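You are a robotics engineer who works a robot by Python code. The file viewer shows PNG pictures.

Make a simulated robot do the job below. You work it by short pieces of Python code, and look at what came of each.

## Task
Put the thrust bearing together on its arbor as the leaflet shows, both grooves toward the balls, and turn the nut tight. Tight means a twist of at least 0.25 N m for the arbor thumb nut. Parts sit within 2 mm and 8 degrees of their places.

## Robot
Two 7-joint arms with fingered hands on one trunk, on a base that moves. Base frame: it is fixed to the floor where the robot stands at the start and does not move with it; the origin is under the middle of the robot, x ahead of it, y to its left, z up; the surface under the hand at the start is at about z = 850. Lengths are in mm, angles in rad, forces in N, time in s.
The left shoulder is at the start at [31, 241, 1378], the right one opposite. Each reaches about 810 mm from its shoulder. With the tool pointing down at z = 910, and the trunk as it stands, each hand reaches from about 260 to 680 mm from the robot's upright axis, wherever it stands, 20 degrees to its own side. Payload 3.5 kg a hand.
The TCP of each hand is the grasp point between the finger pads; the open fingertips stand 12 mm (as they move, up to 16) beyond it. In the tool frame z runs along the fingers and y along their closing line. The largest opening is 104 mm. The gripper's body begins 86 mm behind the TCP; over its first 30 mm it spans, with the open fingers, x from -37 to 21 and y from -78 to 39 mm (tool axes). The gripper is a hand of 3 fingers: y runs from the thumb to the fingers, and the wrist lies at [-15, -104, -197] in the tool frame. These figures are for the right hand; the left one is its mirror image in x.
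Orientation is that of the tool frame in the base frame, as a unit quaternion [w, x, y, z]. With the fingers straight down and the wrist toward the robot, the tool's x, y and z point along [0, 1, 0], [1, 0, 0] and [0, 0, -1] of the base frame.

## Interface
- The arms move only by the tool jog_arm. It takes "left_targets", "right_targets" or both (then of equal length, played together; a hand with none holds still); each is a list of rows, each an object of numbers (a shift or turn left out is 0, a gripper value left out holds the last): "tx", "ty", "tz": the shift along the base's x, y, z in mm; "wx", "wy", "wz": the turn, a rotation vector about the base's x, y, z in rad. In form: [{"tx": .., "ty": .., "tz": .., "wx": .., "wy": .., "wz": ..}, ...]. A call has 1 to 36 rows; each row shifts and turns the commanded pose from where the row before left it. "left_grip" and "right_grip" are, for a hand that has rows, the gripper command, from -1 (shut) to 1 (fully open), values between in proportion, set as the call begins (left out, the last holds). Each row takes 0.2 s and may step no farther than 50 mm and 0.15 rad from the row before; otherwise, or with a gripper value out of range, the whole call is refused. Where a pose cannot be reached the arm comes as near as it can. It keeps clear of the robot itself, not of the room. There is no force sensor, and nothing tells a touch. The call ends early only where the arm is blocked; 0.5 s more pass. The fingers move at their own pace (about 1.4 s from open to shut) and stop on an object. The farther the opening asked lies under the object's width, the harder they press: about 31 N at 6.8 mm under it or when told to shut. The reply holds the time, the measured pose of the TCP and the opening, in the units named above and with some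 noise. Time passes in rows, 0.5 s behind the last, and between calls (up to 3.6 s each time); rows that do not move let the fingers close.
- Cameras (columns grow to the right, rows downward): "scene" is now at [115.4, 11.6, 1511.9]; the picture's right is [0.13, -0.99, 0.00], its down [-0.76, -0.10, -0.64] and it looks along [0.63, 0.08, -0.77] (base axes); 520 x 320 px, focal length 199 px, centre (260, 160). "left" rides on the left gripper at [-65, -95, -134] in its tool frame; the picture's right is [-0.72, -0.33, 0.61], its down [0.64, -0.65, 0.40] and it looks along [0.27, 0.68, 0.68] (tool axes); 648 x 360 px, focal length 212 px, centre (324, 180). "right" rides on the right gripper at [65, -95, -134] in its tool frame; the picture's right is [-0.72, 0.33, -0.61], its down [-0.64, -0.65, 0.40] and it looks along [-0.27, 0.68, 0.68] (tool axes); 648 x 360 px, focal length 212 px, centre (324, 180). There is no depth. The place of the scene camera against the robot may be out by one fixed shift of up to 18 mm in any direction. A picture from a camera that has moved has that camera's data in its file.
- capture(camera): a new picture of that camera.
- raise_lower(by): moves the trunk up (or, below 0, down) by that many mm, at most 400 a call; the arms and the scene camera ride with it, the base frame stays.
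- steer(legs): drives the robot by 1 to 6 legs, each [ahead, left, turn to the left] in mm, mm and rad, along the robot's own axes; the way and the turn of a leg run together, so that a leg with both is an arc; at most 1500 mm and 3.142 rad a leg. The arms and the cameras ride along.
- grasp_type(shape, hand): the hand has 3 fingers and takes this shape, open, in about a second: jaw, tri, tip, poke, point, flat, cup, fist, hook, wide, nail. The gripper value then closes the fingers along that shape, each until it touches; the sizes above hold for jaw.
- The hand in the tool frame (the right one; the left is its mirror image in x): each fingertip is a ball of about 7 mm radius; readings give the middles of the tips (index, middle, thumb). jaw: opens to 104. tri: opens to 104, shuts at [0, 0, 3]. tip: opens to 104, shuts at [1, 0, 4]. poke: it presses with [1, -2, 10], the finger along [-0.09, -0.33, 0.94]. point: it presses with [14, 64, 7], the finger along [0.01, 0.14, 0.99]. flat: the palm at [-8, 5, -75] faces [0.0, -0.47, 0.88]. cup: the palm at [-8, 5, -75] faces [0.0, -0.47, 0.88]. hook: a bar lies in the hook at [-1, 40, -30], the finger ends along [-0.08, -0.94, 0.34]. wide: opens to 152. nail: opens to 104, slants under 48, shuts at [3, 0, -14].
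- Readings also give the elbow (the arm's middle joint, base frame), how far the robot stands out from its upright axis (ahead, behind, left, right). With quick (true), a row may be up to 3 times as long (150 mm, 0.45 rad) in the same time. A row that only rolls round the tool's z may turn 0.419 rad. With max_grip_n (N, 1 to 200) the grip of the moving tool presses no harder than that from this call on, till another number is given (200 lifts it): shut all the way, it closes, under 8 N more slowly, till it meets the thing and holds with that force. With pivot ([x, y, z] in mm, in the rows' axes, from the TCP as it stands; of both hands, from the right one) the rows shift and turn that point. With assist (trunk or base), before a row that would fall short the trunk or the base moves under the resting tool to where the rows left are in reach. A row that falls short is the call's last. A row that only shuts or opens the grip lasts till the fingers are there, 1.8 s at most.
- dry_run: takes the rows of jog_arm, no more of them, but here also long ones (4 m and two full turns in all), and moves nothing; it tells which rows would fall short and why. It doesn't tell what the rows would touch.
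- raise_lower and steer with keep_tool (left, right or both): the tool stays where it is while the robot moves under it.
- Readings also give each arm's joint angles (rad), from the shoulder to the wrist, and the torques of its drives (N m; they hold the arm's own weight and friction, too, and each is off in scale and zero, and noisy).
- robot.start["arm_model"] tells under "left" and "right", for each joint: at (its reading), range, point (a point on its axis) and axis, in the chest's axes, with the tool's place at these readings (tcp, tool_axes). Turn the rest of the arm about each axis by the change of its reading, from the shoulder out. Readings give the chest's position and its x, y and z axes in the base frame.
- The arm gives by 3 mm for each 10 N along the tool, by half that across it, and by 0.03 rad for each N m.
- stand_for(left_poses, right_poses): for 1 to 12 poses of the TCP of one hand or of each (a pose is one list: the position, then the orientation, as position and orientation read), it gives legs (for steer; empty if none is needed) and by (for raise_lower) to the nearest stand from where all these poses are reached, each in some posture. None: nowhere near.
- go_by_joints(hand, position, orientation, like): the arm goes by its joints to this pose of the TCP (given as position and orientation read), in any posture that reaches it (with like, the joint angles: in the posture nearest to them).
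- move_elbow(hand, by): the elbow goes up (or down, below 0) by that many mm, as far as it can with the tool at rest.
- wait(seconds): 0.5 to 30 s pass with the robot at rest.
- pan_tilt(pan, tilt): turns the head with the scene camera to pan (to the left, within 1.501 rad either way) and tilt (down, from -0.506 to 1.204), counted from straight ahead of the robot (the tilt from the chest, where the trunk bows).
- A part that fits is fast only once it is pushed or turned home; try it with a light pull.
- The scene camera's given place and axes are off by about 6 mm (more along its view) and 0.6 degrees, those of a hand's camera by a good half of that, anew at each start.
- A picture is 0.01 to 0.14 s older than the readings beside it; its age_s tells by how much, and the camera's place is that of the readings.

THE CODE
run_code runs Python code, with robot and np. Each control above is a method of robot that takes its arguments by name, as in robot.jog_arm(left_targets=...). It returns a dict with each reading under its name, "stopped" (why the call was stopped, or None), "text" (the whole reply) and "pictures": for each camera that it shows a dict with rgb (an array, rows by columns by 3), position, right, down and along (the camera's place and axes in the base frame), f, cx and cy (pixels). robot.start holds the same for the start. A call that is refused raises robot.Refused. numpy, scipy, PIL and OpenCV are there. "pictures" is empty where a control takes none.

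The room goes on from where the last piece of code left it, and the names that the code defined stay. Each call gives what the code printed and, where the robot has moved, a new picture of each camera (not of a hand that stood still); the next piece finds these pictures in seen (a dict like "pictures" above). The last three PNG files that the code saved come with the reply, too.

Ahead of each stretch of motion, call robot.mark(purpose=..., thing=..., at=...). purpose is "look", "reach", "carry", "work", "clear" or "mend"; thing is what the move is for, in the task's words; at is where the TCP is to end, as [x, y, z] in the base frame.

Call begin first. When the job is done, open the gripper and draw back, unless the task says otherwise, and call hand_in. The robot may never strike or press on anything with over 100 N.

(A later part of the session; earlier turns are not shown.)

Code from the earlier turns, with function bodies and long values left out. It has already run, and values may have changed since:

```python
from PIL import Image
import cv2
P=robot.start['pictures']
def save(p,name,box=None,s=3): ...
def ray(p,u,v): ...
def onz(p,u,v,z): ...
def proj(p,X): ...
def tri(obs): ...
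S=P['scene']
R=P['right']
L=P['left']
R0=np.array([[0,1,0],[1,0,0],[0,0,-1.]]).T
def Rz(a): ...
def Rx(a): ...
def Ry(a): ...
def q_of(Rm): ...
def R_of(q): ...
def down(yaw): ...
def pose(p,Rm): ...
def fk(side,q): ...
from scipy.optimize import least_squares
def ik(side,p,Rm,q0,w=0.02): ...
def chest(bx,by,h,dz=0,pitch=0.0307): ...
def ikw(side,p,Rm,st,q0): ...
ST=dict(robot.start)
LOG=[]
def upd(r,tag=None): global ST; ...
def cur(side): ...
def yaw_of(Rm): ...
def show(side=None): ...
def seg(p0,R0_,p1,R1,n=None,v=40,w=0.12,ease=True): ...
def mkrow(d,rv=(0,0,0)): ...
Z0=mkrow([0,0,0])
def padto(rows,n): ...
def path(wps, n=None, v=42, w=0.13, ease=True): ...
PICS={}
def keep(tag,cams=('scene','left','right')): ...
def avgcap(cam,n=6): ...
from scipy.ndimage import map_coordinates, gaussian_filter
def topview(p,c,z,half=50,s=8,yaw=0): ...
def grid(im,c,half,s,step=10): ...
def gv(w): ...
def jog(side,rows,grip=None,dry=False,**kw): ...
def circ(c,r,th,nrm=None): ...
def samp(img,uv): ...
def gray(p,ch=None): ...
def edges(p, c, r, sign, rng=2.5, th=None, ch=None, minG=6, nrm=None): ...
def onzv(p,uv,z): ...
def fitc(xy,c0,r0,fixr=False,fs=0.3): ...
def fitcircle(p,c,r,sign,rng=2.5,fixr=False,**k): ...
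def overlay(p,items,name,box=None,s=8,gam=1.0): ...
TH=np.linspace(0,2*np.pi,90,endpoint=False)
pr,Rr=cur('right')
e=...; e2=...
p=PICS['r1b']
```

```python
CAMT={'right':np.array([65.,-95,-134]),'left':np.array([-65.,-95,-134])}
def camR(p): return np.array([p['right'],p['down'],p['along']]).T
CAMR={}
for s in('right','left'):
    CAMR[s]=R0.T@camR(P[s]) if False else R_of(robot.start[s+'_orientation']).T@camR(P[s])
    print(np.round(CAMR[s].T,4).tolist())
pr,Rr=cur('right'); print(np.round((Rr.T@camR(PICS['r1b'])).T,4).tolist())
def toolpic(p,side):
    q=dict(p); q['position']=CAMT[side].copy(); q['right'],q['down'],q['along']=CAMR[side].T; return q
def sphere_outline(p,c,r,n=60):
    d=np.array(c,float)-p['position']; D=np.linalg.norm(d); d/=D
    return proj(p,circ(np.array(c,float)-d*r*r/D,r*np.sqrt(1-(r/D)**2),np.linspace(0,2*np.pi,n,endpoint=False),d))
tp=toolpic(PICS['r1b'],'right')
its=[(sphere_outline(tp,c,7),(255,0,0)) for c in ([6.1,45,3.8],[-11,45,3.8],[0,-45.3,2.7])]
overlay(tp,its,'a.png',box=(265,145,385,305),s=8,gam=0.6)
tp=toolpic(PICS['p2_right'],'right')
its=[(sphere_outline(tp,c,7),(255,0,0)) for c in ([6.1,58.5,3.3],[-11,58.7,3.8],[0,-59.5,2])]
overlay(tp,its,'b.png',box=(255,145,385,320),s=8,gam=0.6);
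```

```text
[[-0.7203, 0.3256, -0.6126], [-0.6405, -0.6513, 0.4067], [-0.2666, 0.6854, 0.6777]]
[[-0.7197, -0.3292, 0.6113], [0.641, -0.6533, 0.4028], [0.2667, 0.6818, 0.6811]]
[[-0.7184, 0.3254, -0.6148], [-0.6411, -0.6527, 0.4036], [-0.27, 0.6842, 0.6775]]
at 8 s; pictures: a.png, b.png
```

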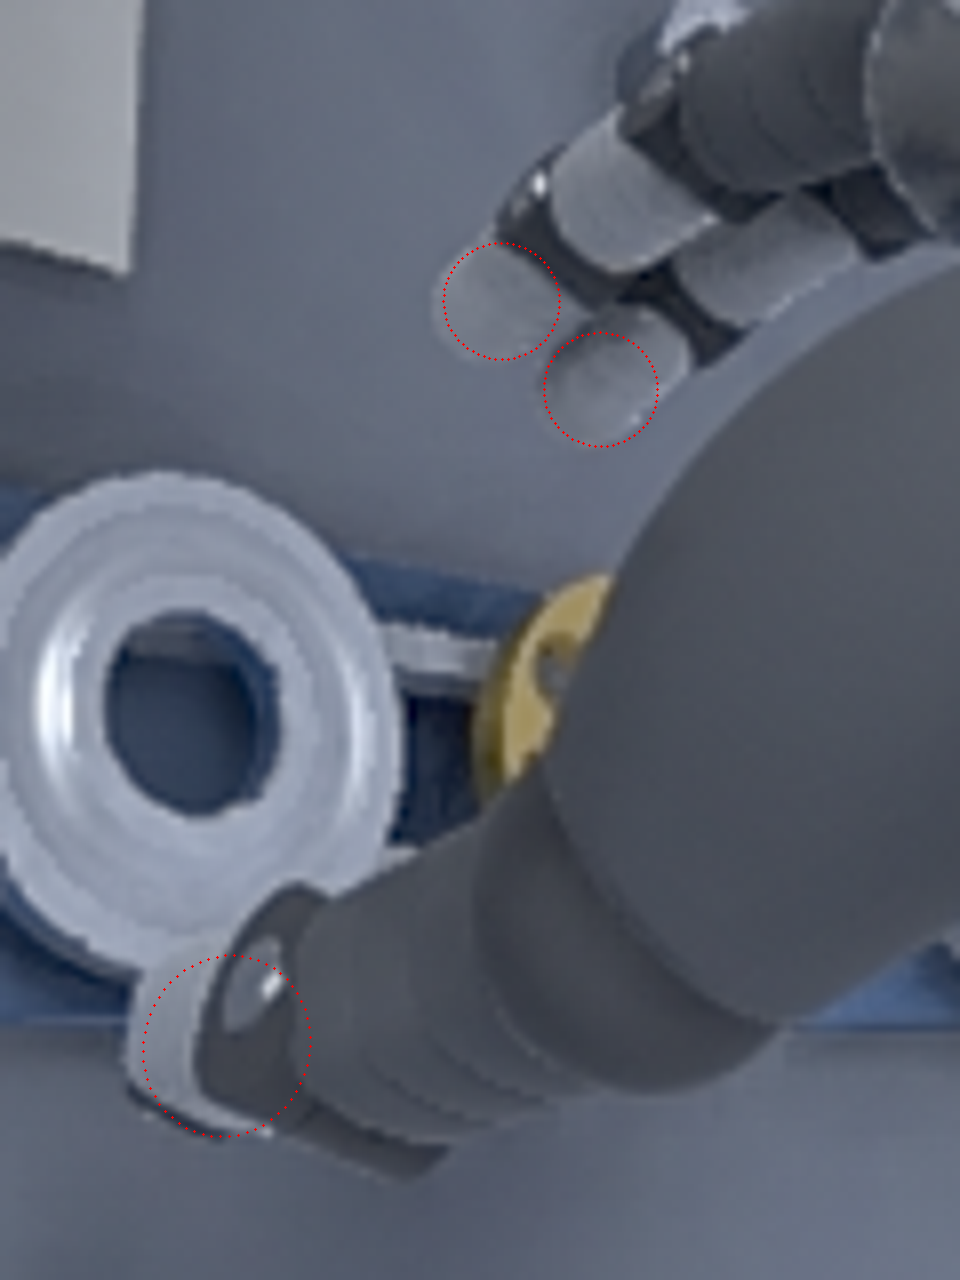

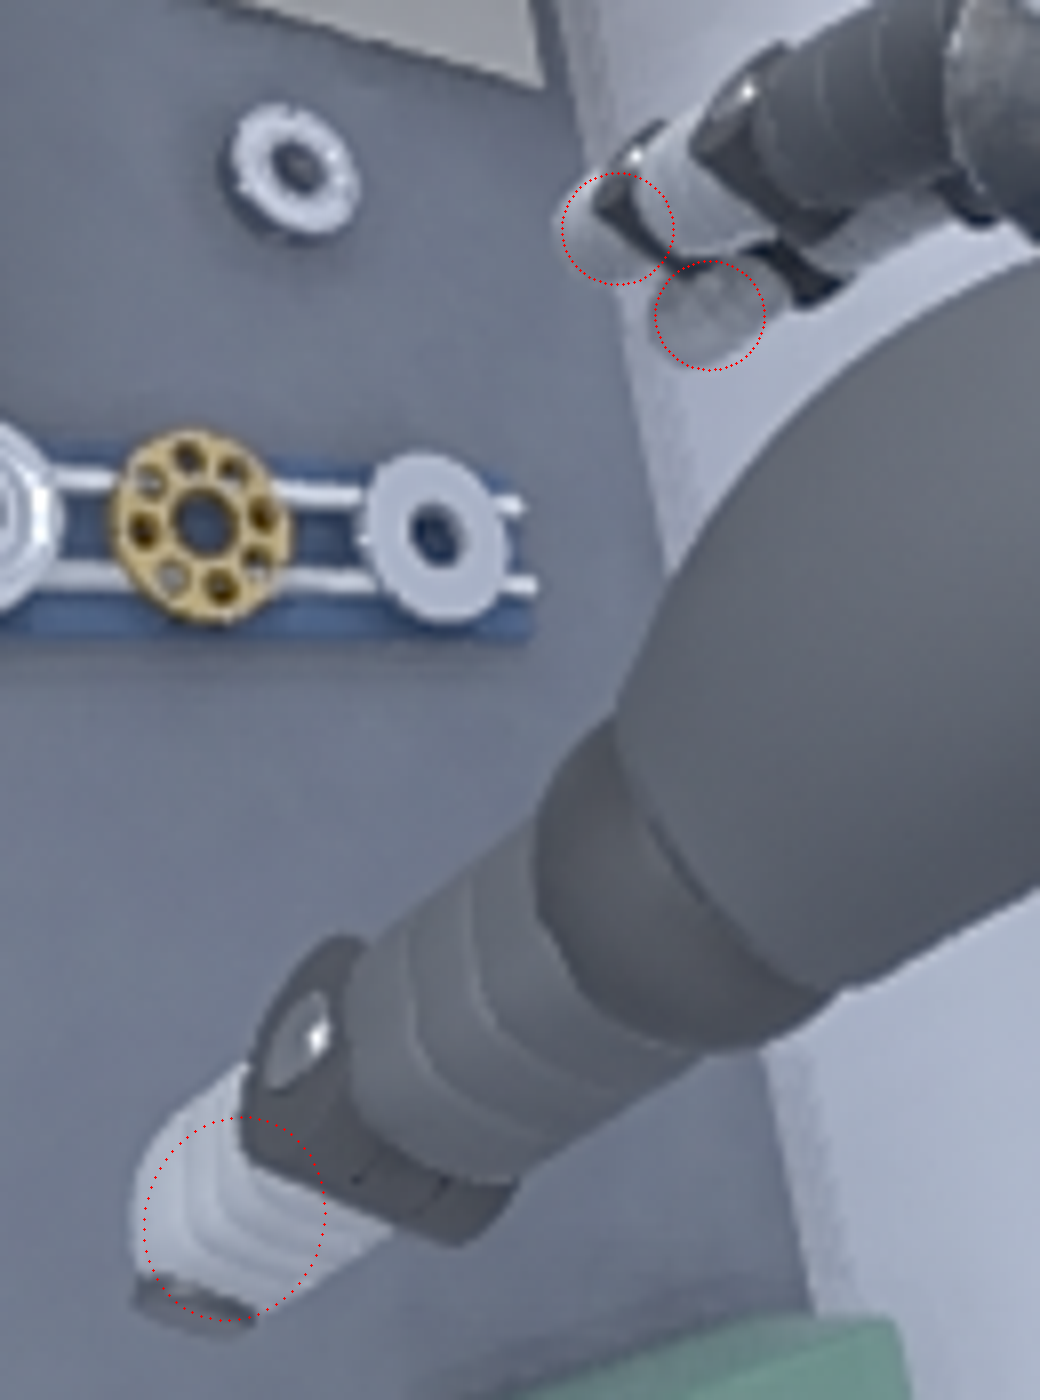

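```python
def tcp_cam(p,side):
    Rm=camR(p)@CAMR[side].T; U,_,Vt=np.linalg.svd(Rm); Rm=U@Vt
    return p['position']-Rm@CAMT[side],Rm
def here(side):
    return tcp_cam(robot.capture(camera=side)['pictures'][side],side)
pc,Rc=here('right'); print(pc,yaw_of(Rc),Rc[:,2])
tgt=np.array([615.3,-285.5,871.0])+1.8*down(1.0)[:,0]
rows=path([(pc,Rc),(tgt,down(1.0))],n=4)
r=jog('right',rows); show('right'); print(here('right')[0])
PICS['r1c']=avgcap('right',3); save(PICS['r1c'],'a.png',(240,140,400,310),6)
```

```text
[ 616.27 -286.04  915.9 ] 0.9917372995648912 [ 0. -0. -1.]
right [ 614.2 -286.1  870.5] yaw 0.999 z [0.003, 0.01, -1.0] w 76.6 q [0.866, 0.438, -1.421, 1.19, 1.307, -0.562, -0.478] el [363.6, -534.4, 1189.5]
t 8.8 base [151.2, -173.7, -0.087] chest [162.7, -171.0, 1376.7]
[ 612.75 -286.32  871.18]
at 9 s; pictures: scene, right, a.png
```

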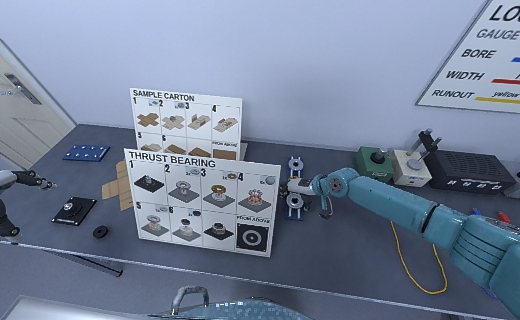

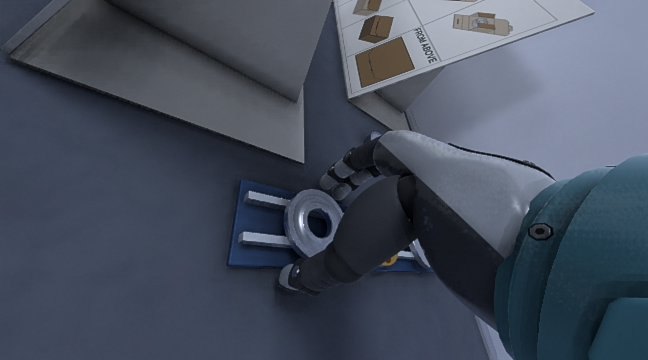

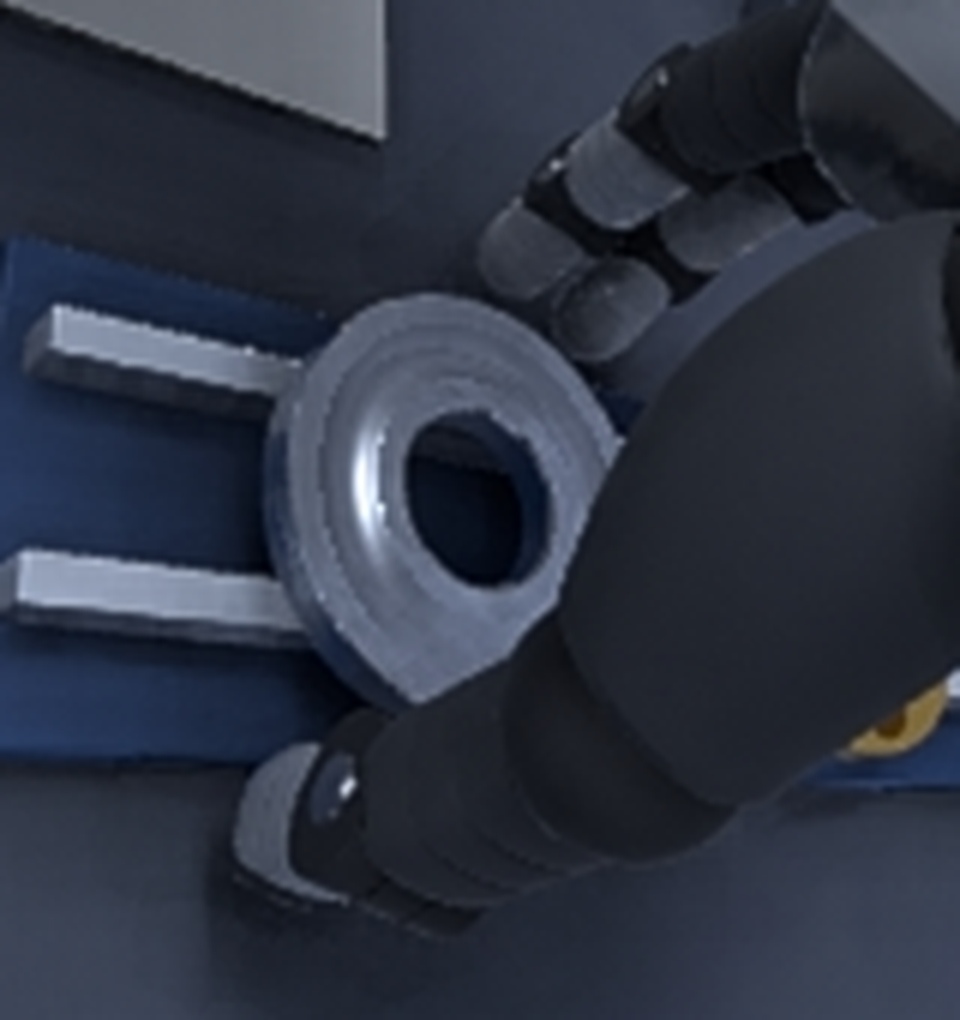

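```python
def plane_pts(p,uv,c,n):
    d=p['along']+np.outer((uv[:,0]-p['cx'])/p['f'],p['right'])+np.outer((uv[:,1]-p['cy'])/p['f'],p['down'])
    return p['position']+d*(((c-p['position'])@n)/(d@n))[:,None]
def fitring(p,c,specs,n0=(0,0,1.),freen=False,freez=True,rng=2.5,mask=None,fs=0.25,name=None,gam=0.7,ch=None,minG=6):
    # specs: list of (radius,sign,dz along normal,theta array or None)
    n0=np.array(n0,float); x=np.r_[np.array(c,float),0,0]
    N=lambda a:(n0+[a[3],a[4],0])/np.linalg.norm(n0+[a[3],a[4],0])
    for it in range(4):
        E=[]
        for r,sg,dz,th in specs:
            e=edges(p,x[:3]+dz*N(x),r,sg,rng if it==0 else min(rng,1.3),th=th,nrm=N(x),ch=ch,minG=minG)
            if mask is not None: e=e[mask(e)]
            E.append(e)
        def f(a):
            out=[np.linalg.norm(plane_pts(p,e,a[:3]+s[2]*N(a),N(a))-a[:3]-s[2]*N(a),axis=1)-s[0] for e,s in zip(E,specs)]
            return np.r_[np.concatenate(out),a[3:5]*(0.1 if freen else 1e4),(a[2]-c[2])*(0.001 if freez else 1e3)]
        sol=least_squares(f,x,loss='soft_l1' if not freen or not freez else 'cauchy',f_scale=fs); x=sol.x
    if name: overlay(p,[(proj(p,circ(x[:3]+s[2]*N(x),s[0],TH,N(x))),(0,255,0)) for s in specs]+[(e,(255,0,0)) for e in E],name,s=12,gam=gam)
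    return x[:3],N(x),np.median(abs(sol.fun[:-3])),[len(e) for e in E]
tp=toolpic(PICS['r1c'],'right')
mk=lambda e:(e[:,0]-334)*0.83+(e[:,1]-238)*0.56<-3
print(fitring(tp,[-1.5,0,0],[(30,-1,0,None),(12.3,1,0,None)],mask=mk,freen=True,name='a.png',rng=3))
print(fitring(tp,[-1.5,0,0],[(30,-1,0,None),(12.3,1,0,None)],mask=mk,freen=False,rng=3))
p=PICS['r1c']
print(fitring(p,[615,-286,871],[(30,-1,0,None),(12.3,1,0,None)],mask=mk,freen=False,rng=3))
for t,uv in (('r1b',(289,234.2)),('r1a',(260,237.5))): print(fitring(PICS[t],onz(PICS[t],*uv,871),[(30,-1,0,None),(12.3,1,0,None)],freen=True))
```

```text
(array([-1.16, -0.61, -1.29]), array([-0.01, -0.02,  1.  ]), np.float64(0.22876717551660875), [57, 90])
(array([-1.58,  0.1 , -0.21]), array([-0., -0.,  1.]), np.float64(0.23564862333421388), [57, 90])
(array([ 613.81, -287.25,  871.85]), array([-0.,  0.,  1.]), np.float64(0.2288795693574448), [56, 90])
(array([ 615.86, -285.09,  869.84]), array([-0.02, -0.  ,  1.  ]), np.float64(0.17781286717685063), [77, 90])
(array([ 614.12, -287.03,  871.12]), array([-0.01,  0.  ,  1.  ]), np.float64(0.13662293500066713), [88, 90])
at 9 s; pictures: a.png
```

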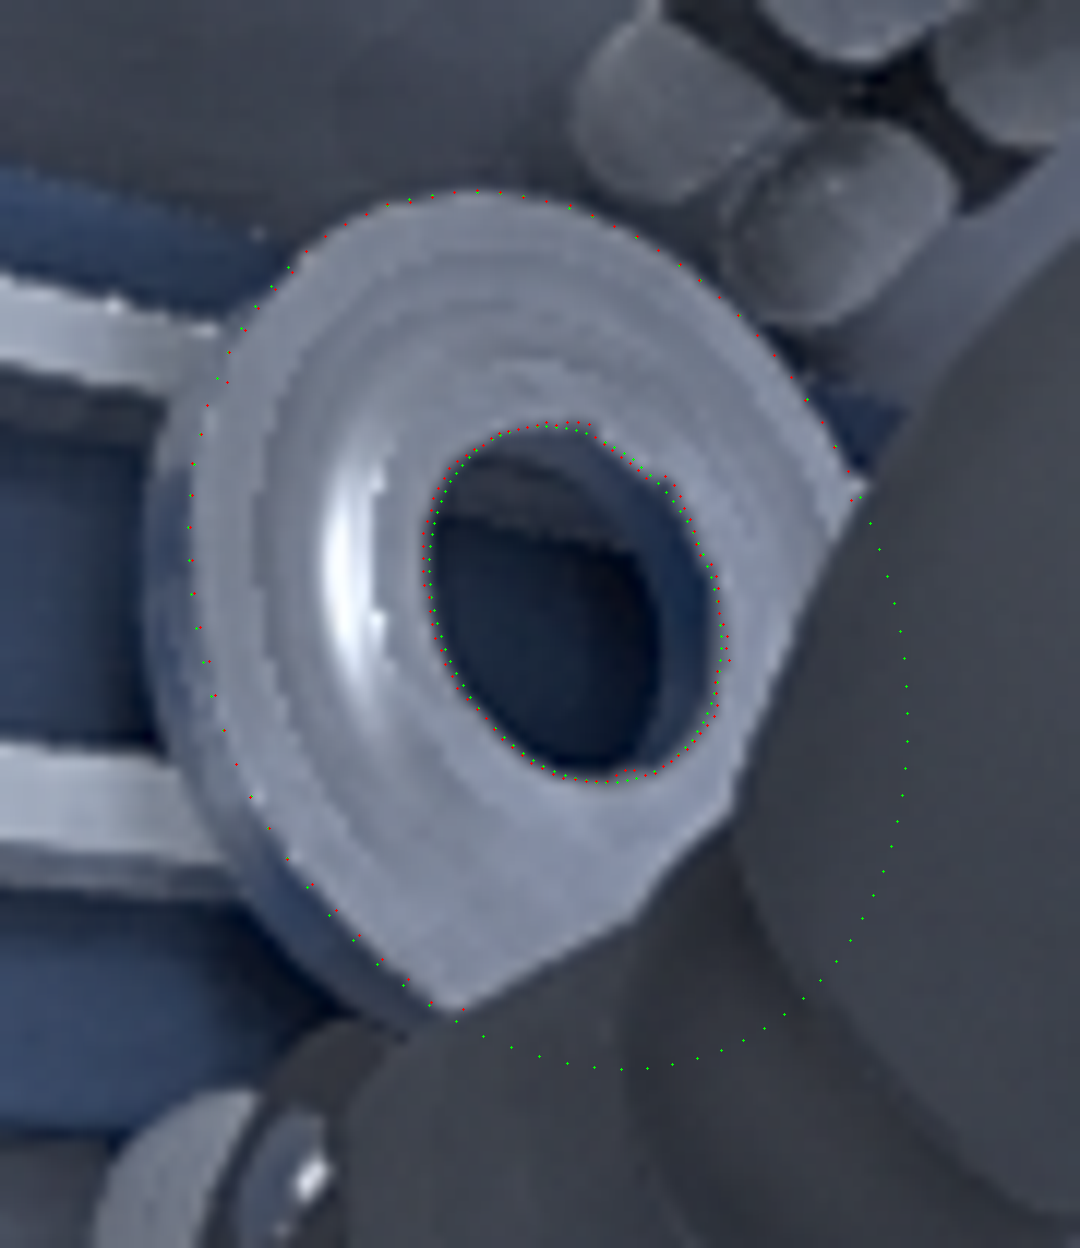

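```python
r=jog('right',[Z0],grip=-1,max_grip_n=15); show('right'); print(ST['right_fingertips'])
PICS['r1d']=avgcap('right',3); tp=toolpic(PICS['r1d'],'right')
save(tp,'a.png',(240,140,400,310),6)
```

```text
right [ 614.1 -286.2  870.7] yaw 0.999 z [0.002, 0.008, -1.0] w 54.0 q [0.866, 0.438, -1.421, 1.192, 1.306, -0.562, -0.476] el [363.6, -534.4, 1189.5]
t 10.2 base [151.2, -173.7, -0.087] chest [162.6, -171.1, 1376.7]
[[5.9, 32.6, 3.4], [-11.4, 32.5, 4.1], [-0.2, -35.8, 3.6]]
at 10 s; pictures: scene, right, a.png
```

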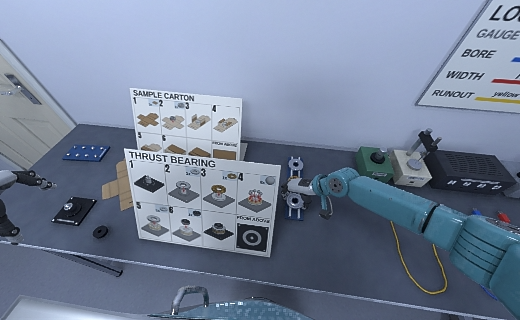

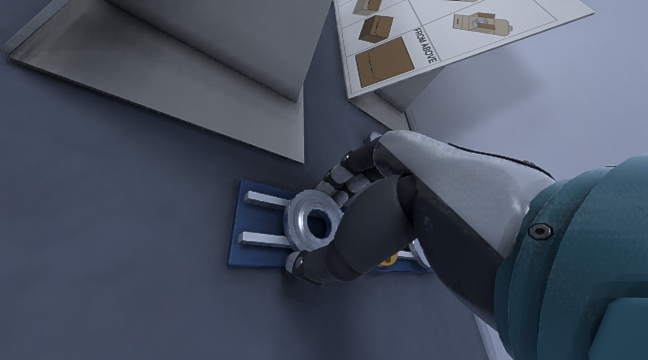

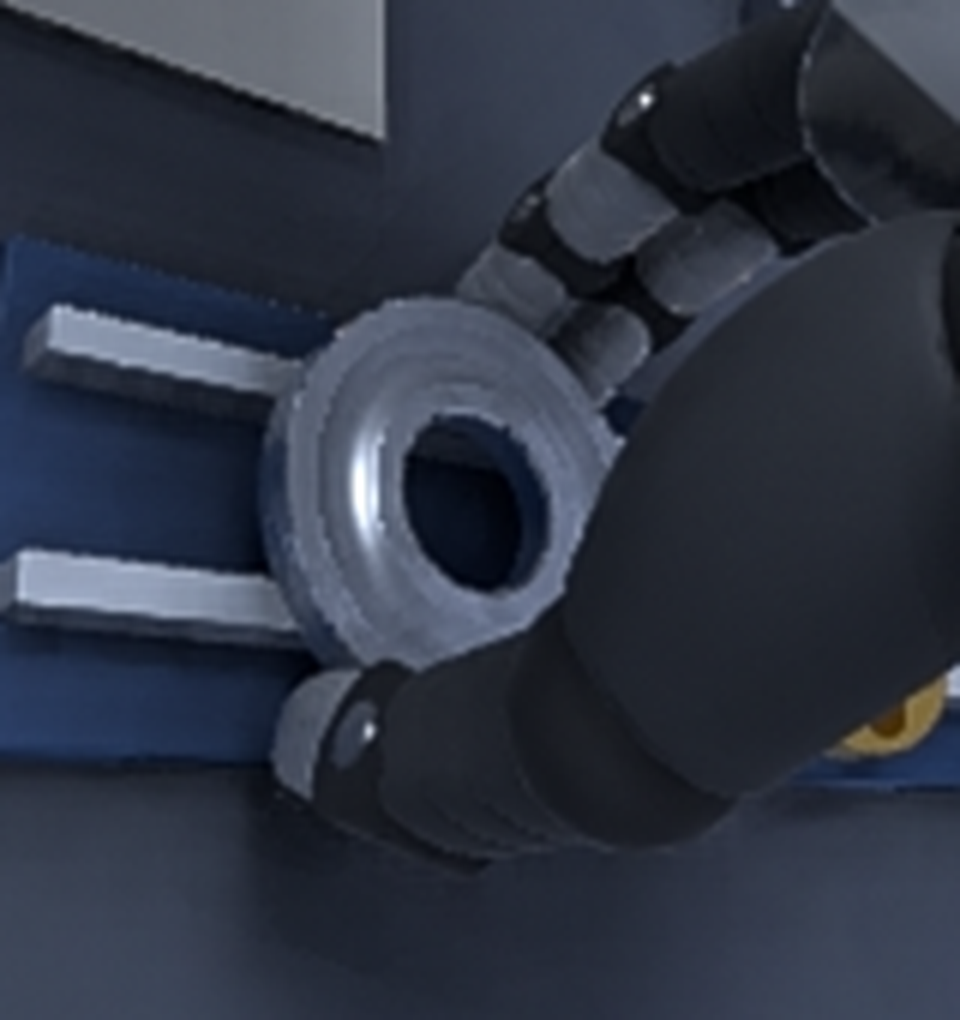

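```python
robot.mark(purpose="carry",thing="lower race to the arbor",at=[545,495,880])
pr,Rr=cur('right')
rows=path([(pr,Rr),(pr+[0,-1,35],down(1.0)),([595,-308,1030],down(0.97)),([525,-300,1165],down(0.85))])
t=jog('right',rows,dry=True)
if 'every row' in t:
    r=jog('right',rows); show('right'); print(ST['right_fingertips'])
    PICS['r1e']=avgcap('right',3); tp=toolpic(PICS['r1e'],'right')
    save(tp,'a.png',(240,140,400,310),6)
    r=upd(robot.pan_tilt(pan=0.6,tilt=0.88))
    PICS['s3']=avgcap('scene',3); save(PICS['s3'],'b.png',None,3)
```

```text
every row is in reach
right [ 525.6 -298.4 1166. ] yaw 0.851 z [-0.004, -0.0, -1.0] w 52.5 q [1.264, 0.848, -1.237, 2.232, 1.189, -1.169, 0.422] el [355.2, -636.6, 1311.3]
t 13.1 base [151.1, -173.7, -0.087] chest [162.7, -171.0, 1377.1]
[[5.9, 32.6, 3.4], [-11.4, 32.5, 4.1], [-0.2, -35.6, 3.2]]
at 14 s; pictures: scene, right, a.png, b.png
```

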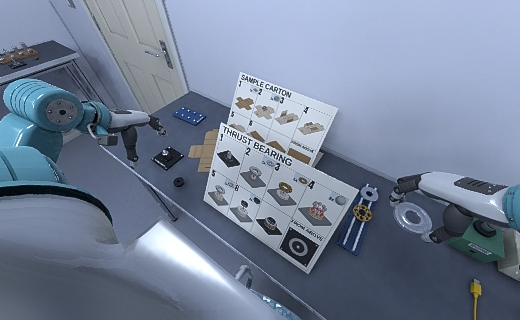

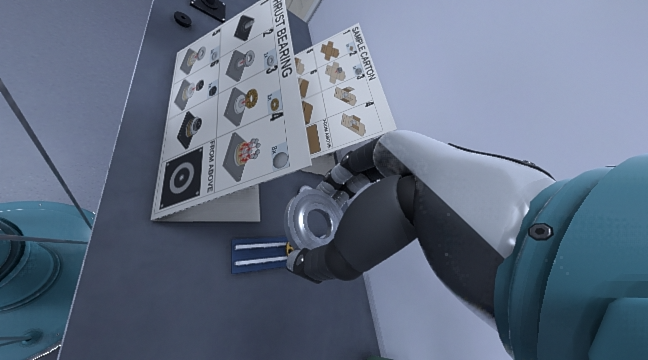

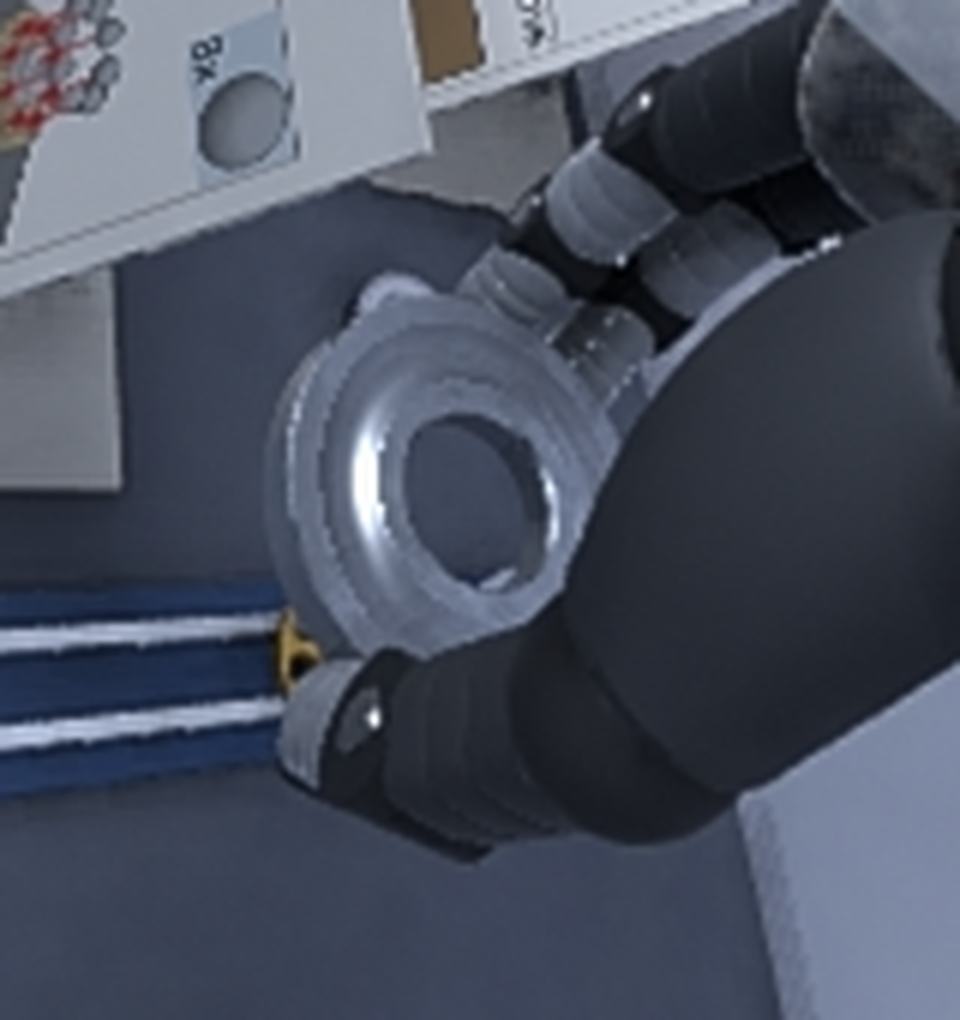

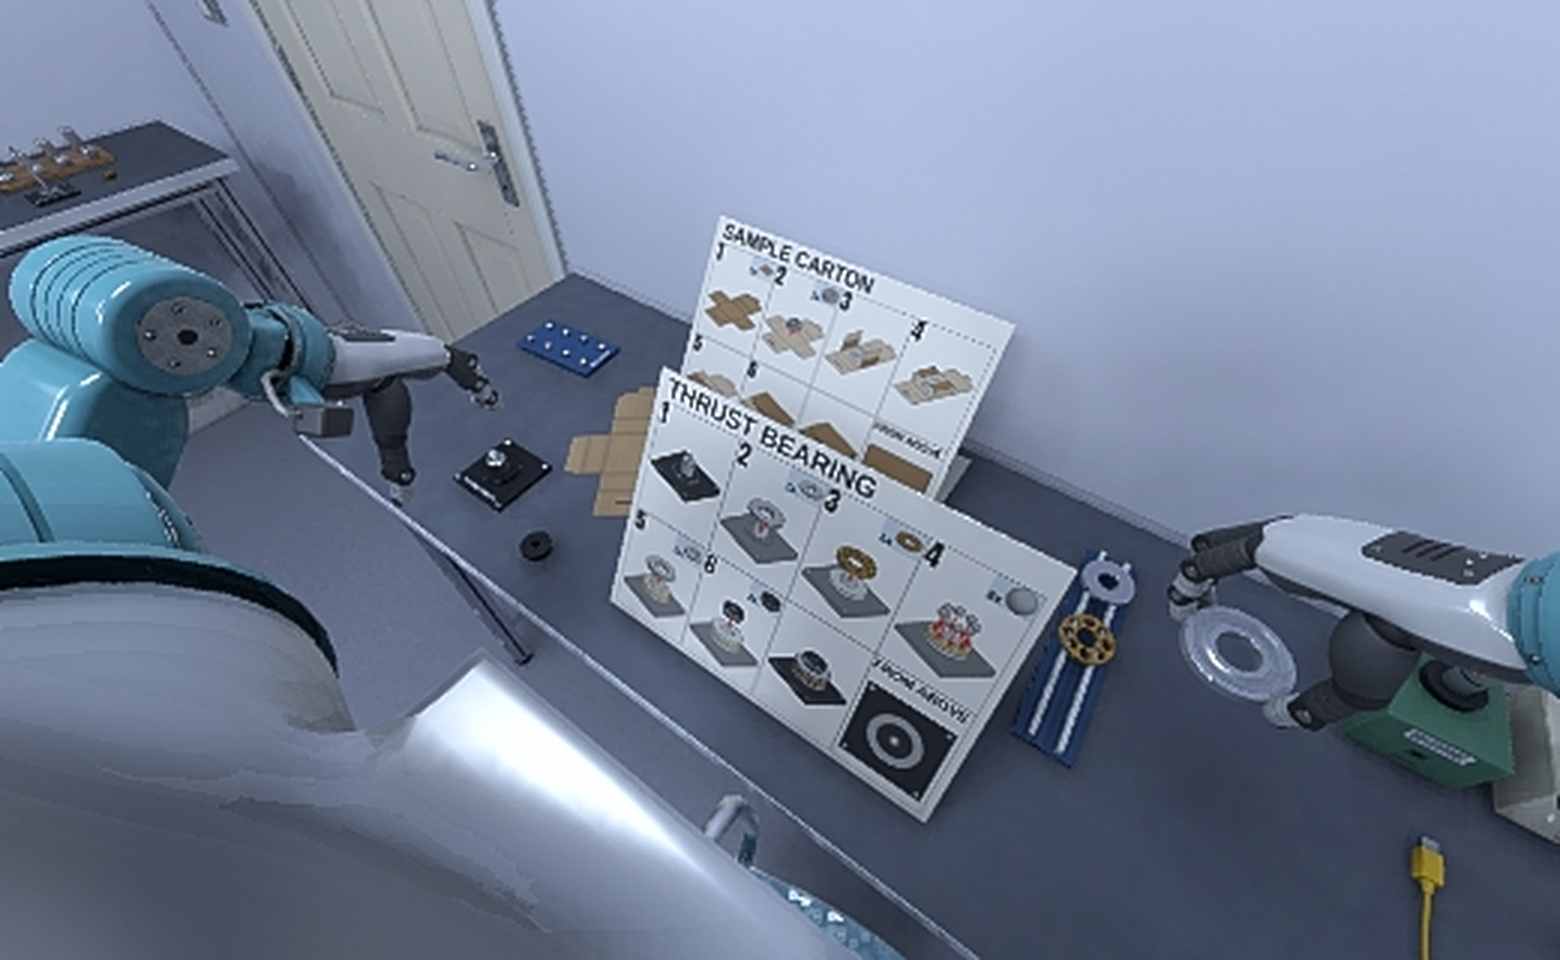

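```python
for t in('r1d','r1e'):
    tp=toolpic(PICS[t],'right')
    mk2=lambda e:((e[:,0]-334)*0.83+(e[:,1]-238)*0.56<-3)&(e[:,1]<247)
    print(fitring(tp,[-1.5,-0.7,0],[(30,-1,0,None),(12.5,1,0,None)],mask=mk2,freen=True,name='a.png',rng=2))
S3=PICS['s3']
print('bench',onz(S3,238/3,163/3,850),onz(S3,0,235/3,850))
print('leg foot',onz(S3,523/3,660/3,0),tri([(S3,523/3,660/3),(S,493/3,728/3),(L,382,300),(PICS['p2_left'],383,299)]))
print('corner',onz(PICS['p2_left'],241,316,850),onz(L,230,324,850))
print('arbor top',tri([(S3,497/3,457/3),(PICS['r1e'],213,-3)]), onz(S3,497/3,457/3,895),onz(S3,503/3,474/3,856))
print('nut',tri([(PICS['r1e'],183,17.5),(PICS['p2_left'],386,246),(L,361,206)]))
print('leaf TL',tri([(S3,663/3,367/3),(PICS['p2_left'],375,45)]),'TR',tri([(S3,1077/3,568/3),(PICS['r1e'],240+430/6,140+150/6)]))
print('edge',onz(PICS['r1e'],57,358,850),onz(PICS['r1e'],155,0,850),onz(PICS['p2_left'],640,237,850))
```

```text
(array([-1.55, -0.56, -0.1 ]), array([-0.01, -0.01,  1.  ]), np.float64(0.16289734109789933), [50, 90])
(array([-0.34, -2.09, -2.72]), array([ 0.02, -0.03,  1.  ]), np.float64(0.27821387092877536), [42, 90])
bench [ 970.32 1869.31  850.  ] [ 502.97 1959.49  850.  ]
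leg foot [478.47 772.99   0.  ] (array([472.32, 716.41,  90.19]), [array([ 1. , -0.6]), array([ 1.3, -1.1]), array([-1.1,  1.4]), array([1. , 2.8])])
corner [449.01 806.82 850.  ] [448.88 806.84 850.  ]
arbor top (array([554.51, 510.31, 866.27]), [array([-0.2,  0.6]), array([ 0.9, -0.1])]) [543.88 483.48 895.  ] [542.68 490.02 856.  ]
nut (array([473.24, 346.47, 862.83]), [array([0.2, 0. ]), array([0.5, 0.3]), array([-0.3,  0.1])])
leaf TL (array([ 598.12,  196.06, 1125.83]), [array([0.3, 1.5]), array([-3.5, -2.1])]) TR (array([ 581.48, -209.92, 1109.31]), [array([ 0. , -0.1]), array([-0.2,  0. ])])
edge [ 347.95 -362.01  850.  ] [413.62 383.79 850.  ] [383.2   67.59 850.  ]
at 14 s; pictures: a.png
```

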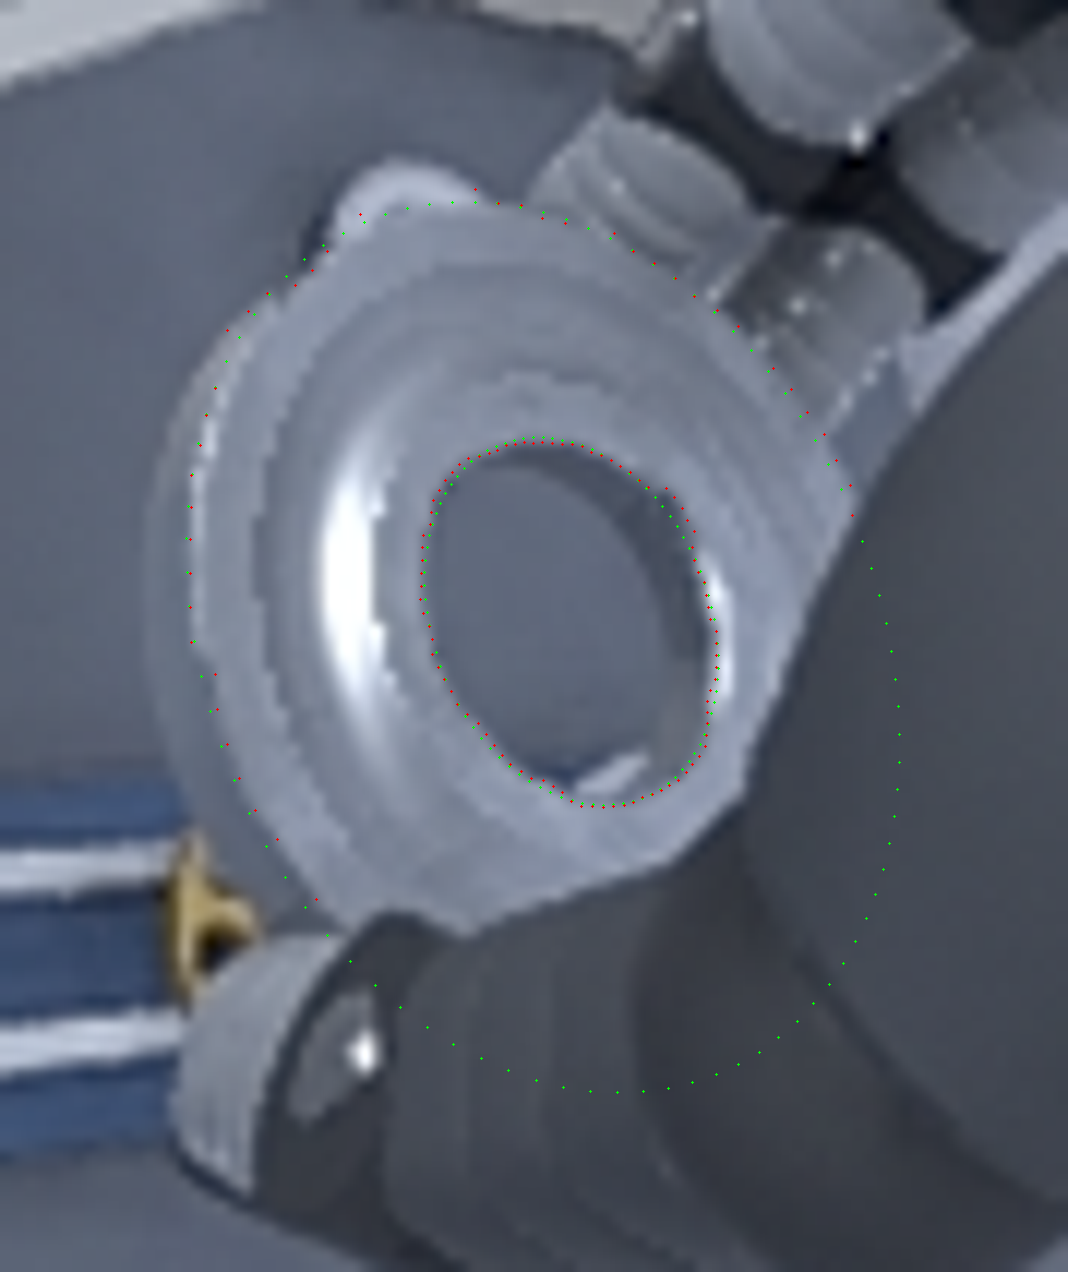

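```python
r=upd(robot.steer(legs=[[0,690,0]])); show()
r=upd(robot.pan_tilt(pan=0.05,tilt=1.0))
for c in('scene','right','left'): PICS['b1_'+c]=avgcap(c,4)
save(PICS['b1_scene'],'a.png',(160,60,360,240),7)
save(PICS['b1_right'],'b.png',(140,0,400,260),5)
```

```text
left [ 488.6  985.8 1121. ] yaw 0.213 z [-0.001, -0.004, -1.0] w 103.5 q [-0.586, 0.543, 1.063, 2.417, 0.962, -1.552, 0.138] el [151.1, 944.5, 1168.4]
right [ 584.4  389.5 1164.7] yaw 0.851 z [-0.001, 0.003, -1.0] w 52.4 q [1.264, 0.848, -1.237, 2.231, 1.189, -1.169, 0.422] el [413.0, 50.2, 1311.9]
t 18.3 base [209.9, 521.3, -0.089] chest [223.3, 519.0, 1377.9]
at 20 s; pictures: scene, right, left, a.png, b.png
```

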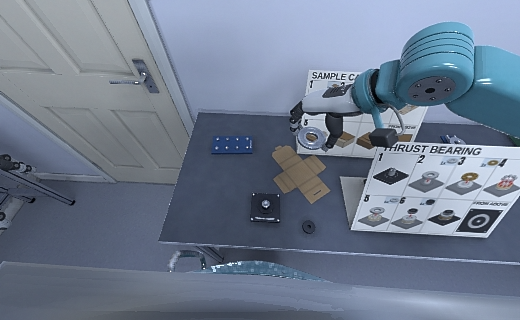

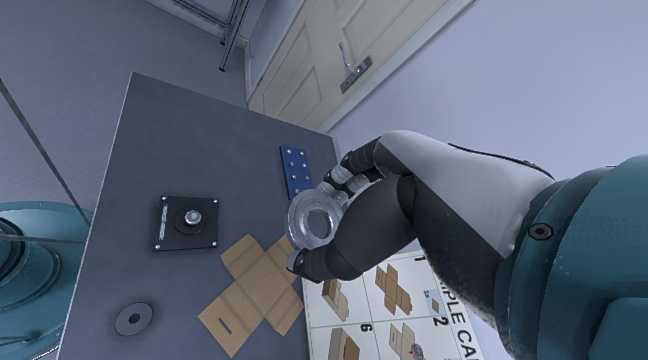

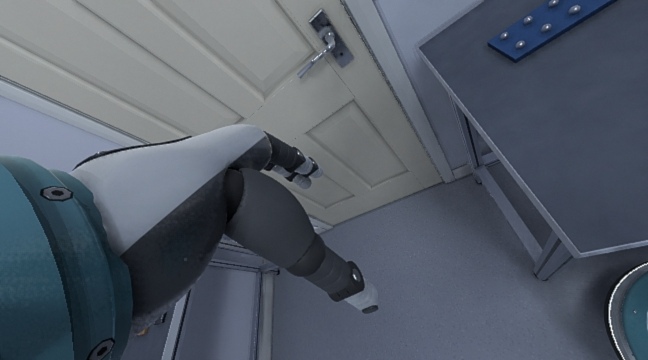

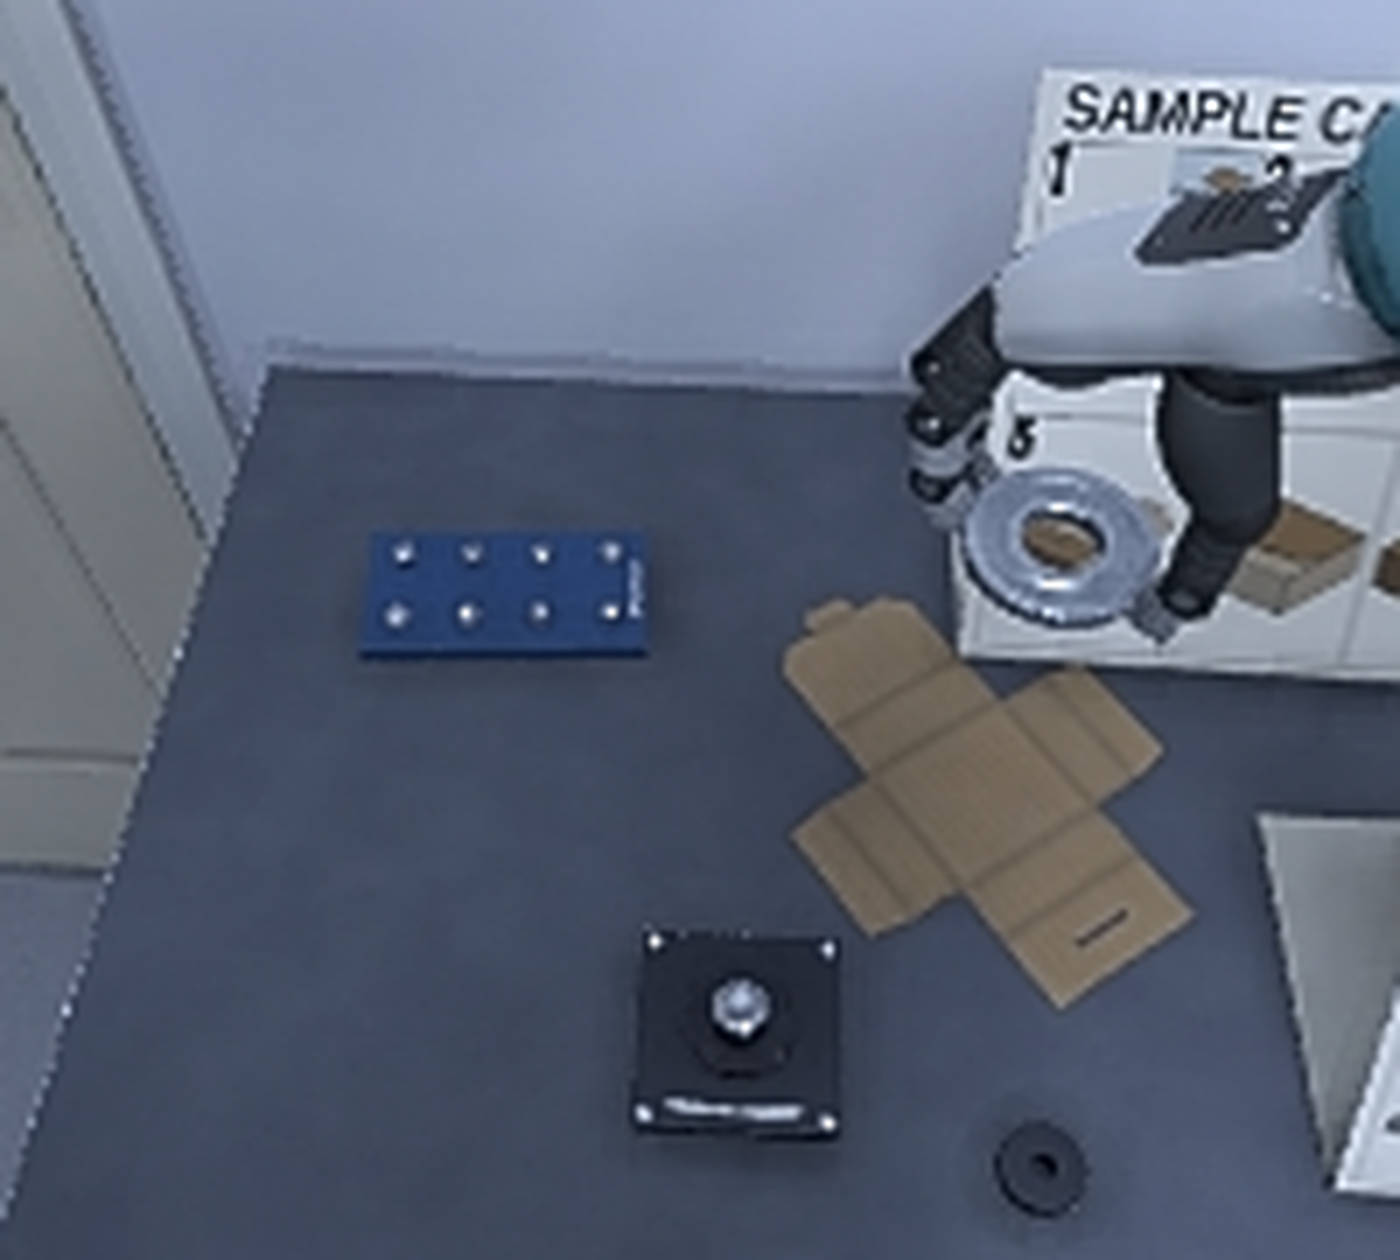

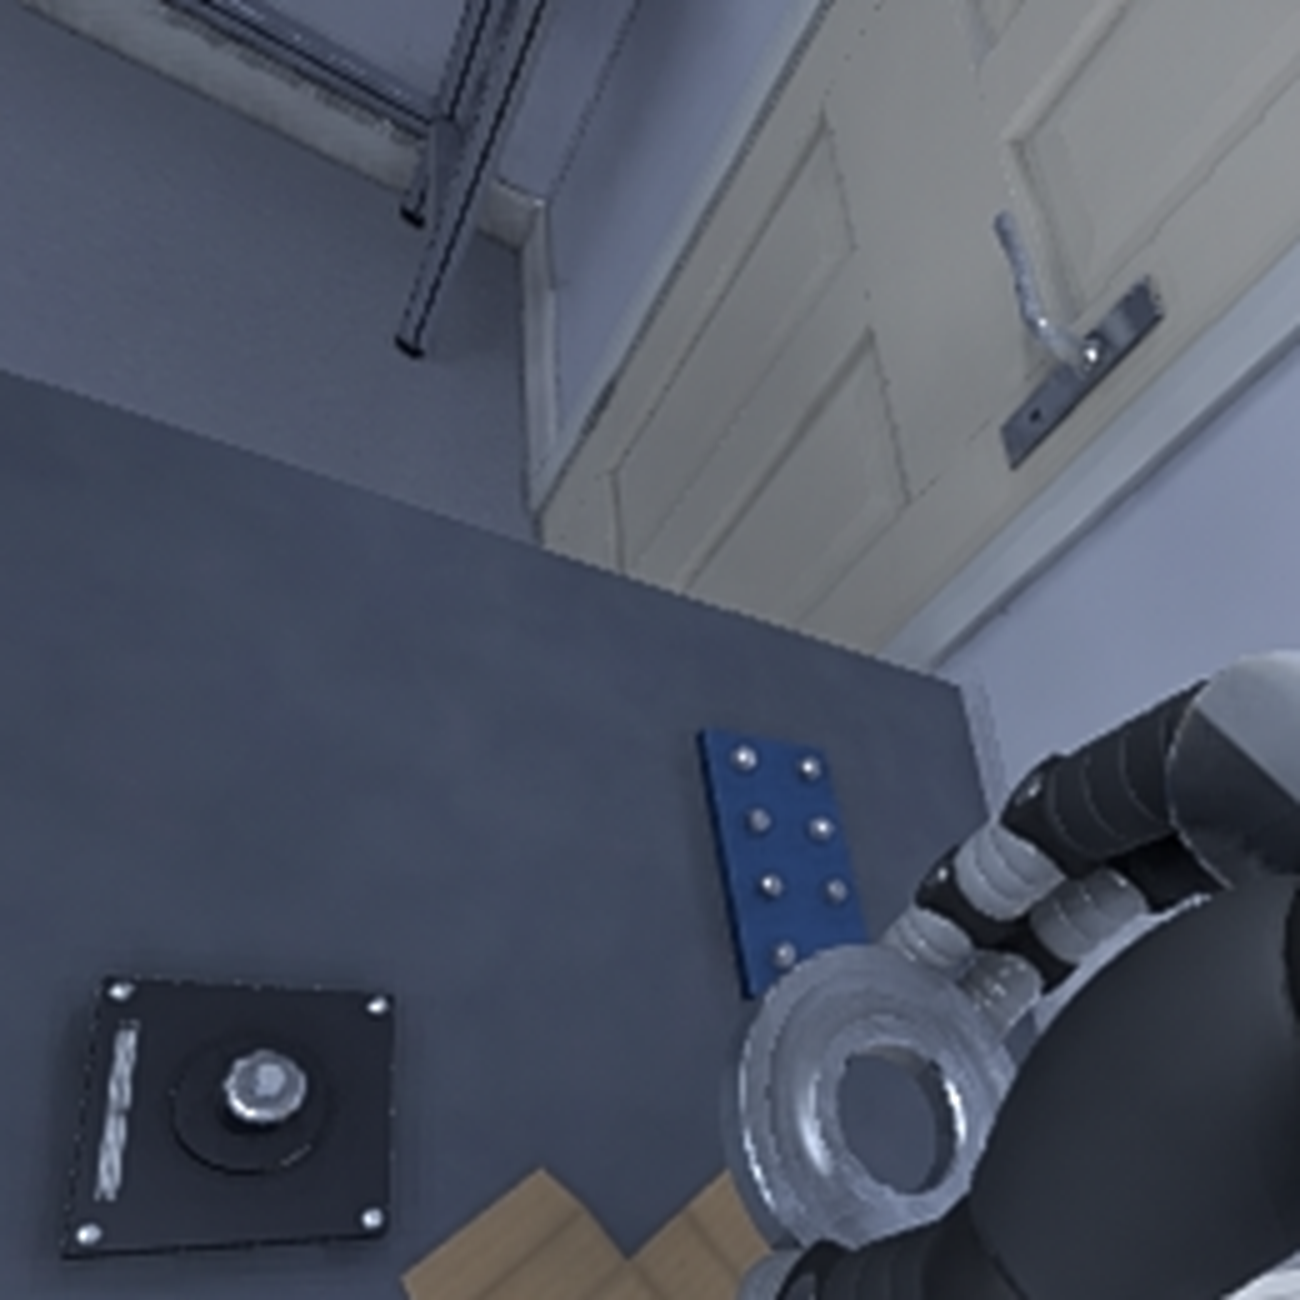

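```python
B=PICS['b1_right']; BS=PICS['b1_scene']
scr_px={'NL':(120,991),'FL':(378,1005),'FR':(372,1219),'NR':(89,1234)}
for k,(u,v) in scr_px.items(): print(k,onz(B,140+u/5,v/5,858))
print('FL',tri([(B,140+378/5,1005/5),(R,85/7,382/7)]),'FR',tri([(B,140+372/5,1219/5),(R,422/7,657/7),(L,280+145/4,783/4)]))
print('NR',tri([(B,140+89/5,1234/5),(L,280+177/4,899/4)]))
print('flange',onz(B,140+252/5,1103/5,862),'top',[onz(B,140+266/5,1086/5,z) for z in(875,885,895)])
save(B,'a.png',(165,195,220,245),20)
for z in (862,): print('balls',[onz(B,140+u/5,v/5,z).round(0).tolist() for u,v in [(744,757),(808,766),(759,821),(821,828),(770,885),(835,890),(785,953)]])
```

```text
NL [505.82 524.65 858.  ]
FL [589.36 518.01 858.  ]
FR [582.71 433.79 858.  ]
NR [499.27 441.12 858.  ]
FL (array([589.43, 518.94, 855.77]), [array([-0.3, -0.1]), array([ 0.5, -0. ])]) FR (array([582.41, 433.73, 856.38]), [array([-0.4,  0.2]), array([1. , 0.3]), array([-0.5,  0.2])])
NR (array([499.05, 442.09, 856.18]), [array([-0.3, -0.4]), array([ 0.2, -0.3])])
flange [544.52 479.89 862.  ] top [array([546.78, 482.22, 875.  ]), array([545.05, 479.39, 885.  ]), array([543.33, 476.55, 895.  ])]
balls [[787.0, 662.0, 862.0], [831.0, 663.0, 862.0], [789.0, 621.0, 862.0], [831.0, 621.0, 862.0], [787.0, 582.0, 862.0], [831.0, 582.0, 862.0], [788.0, 542.0, 862.0]]
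at 20 s; pictures: a.png
```

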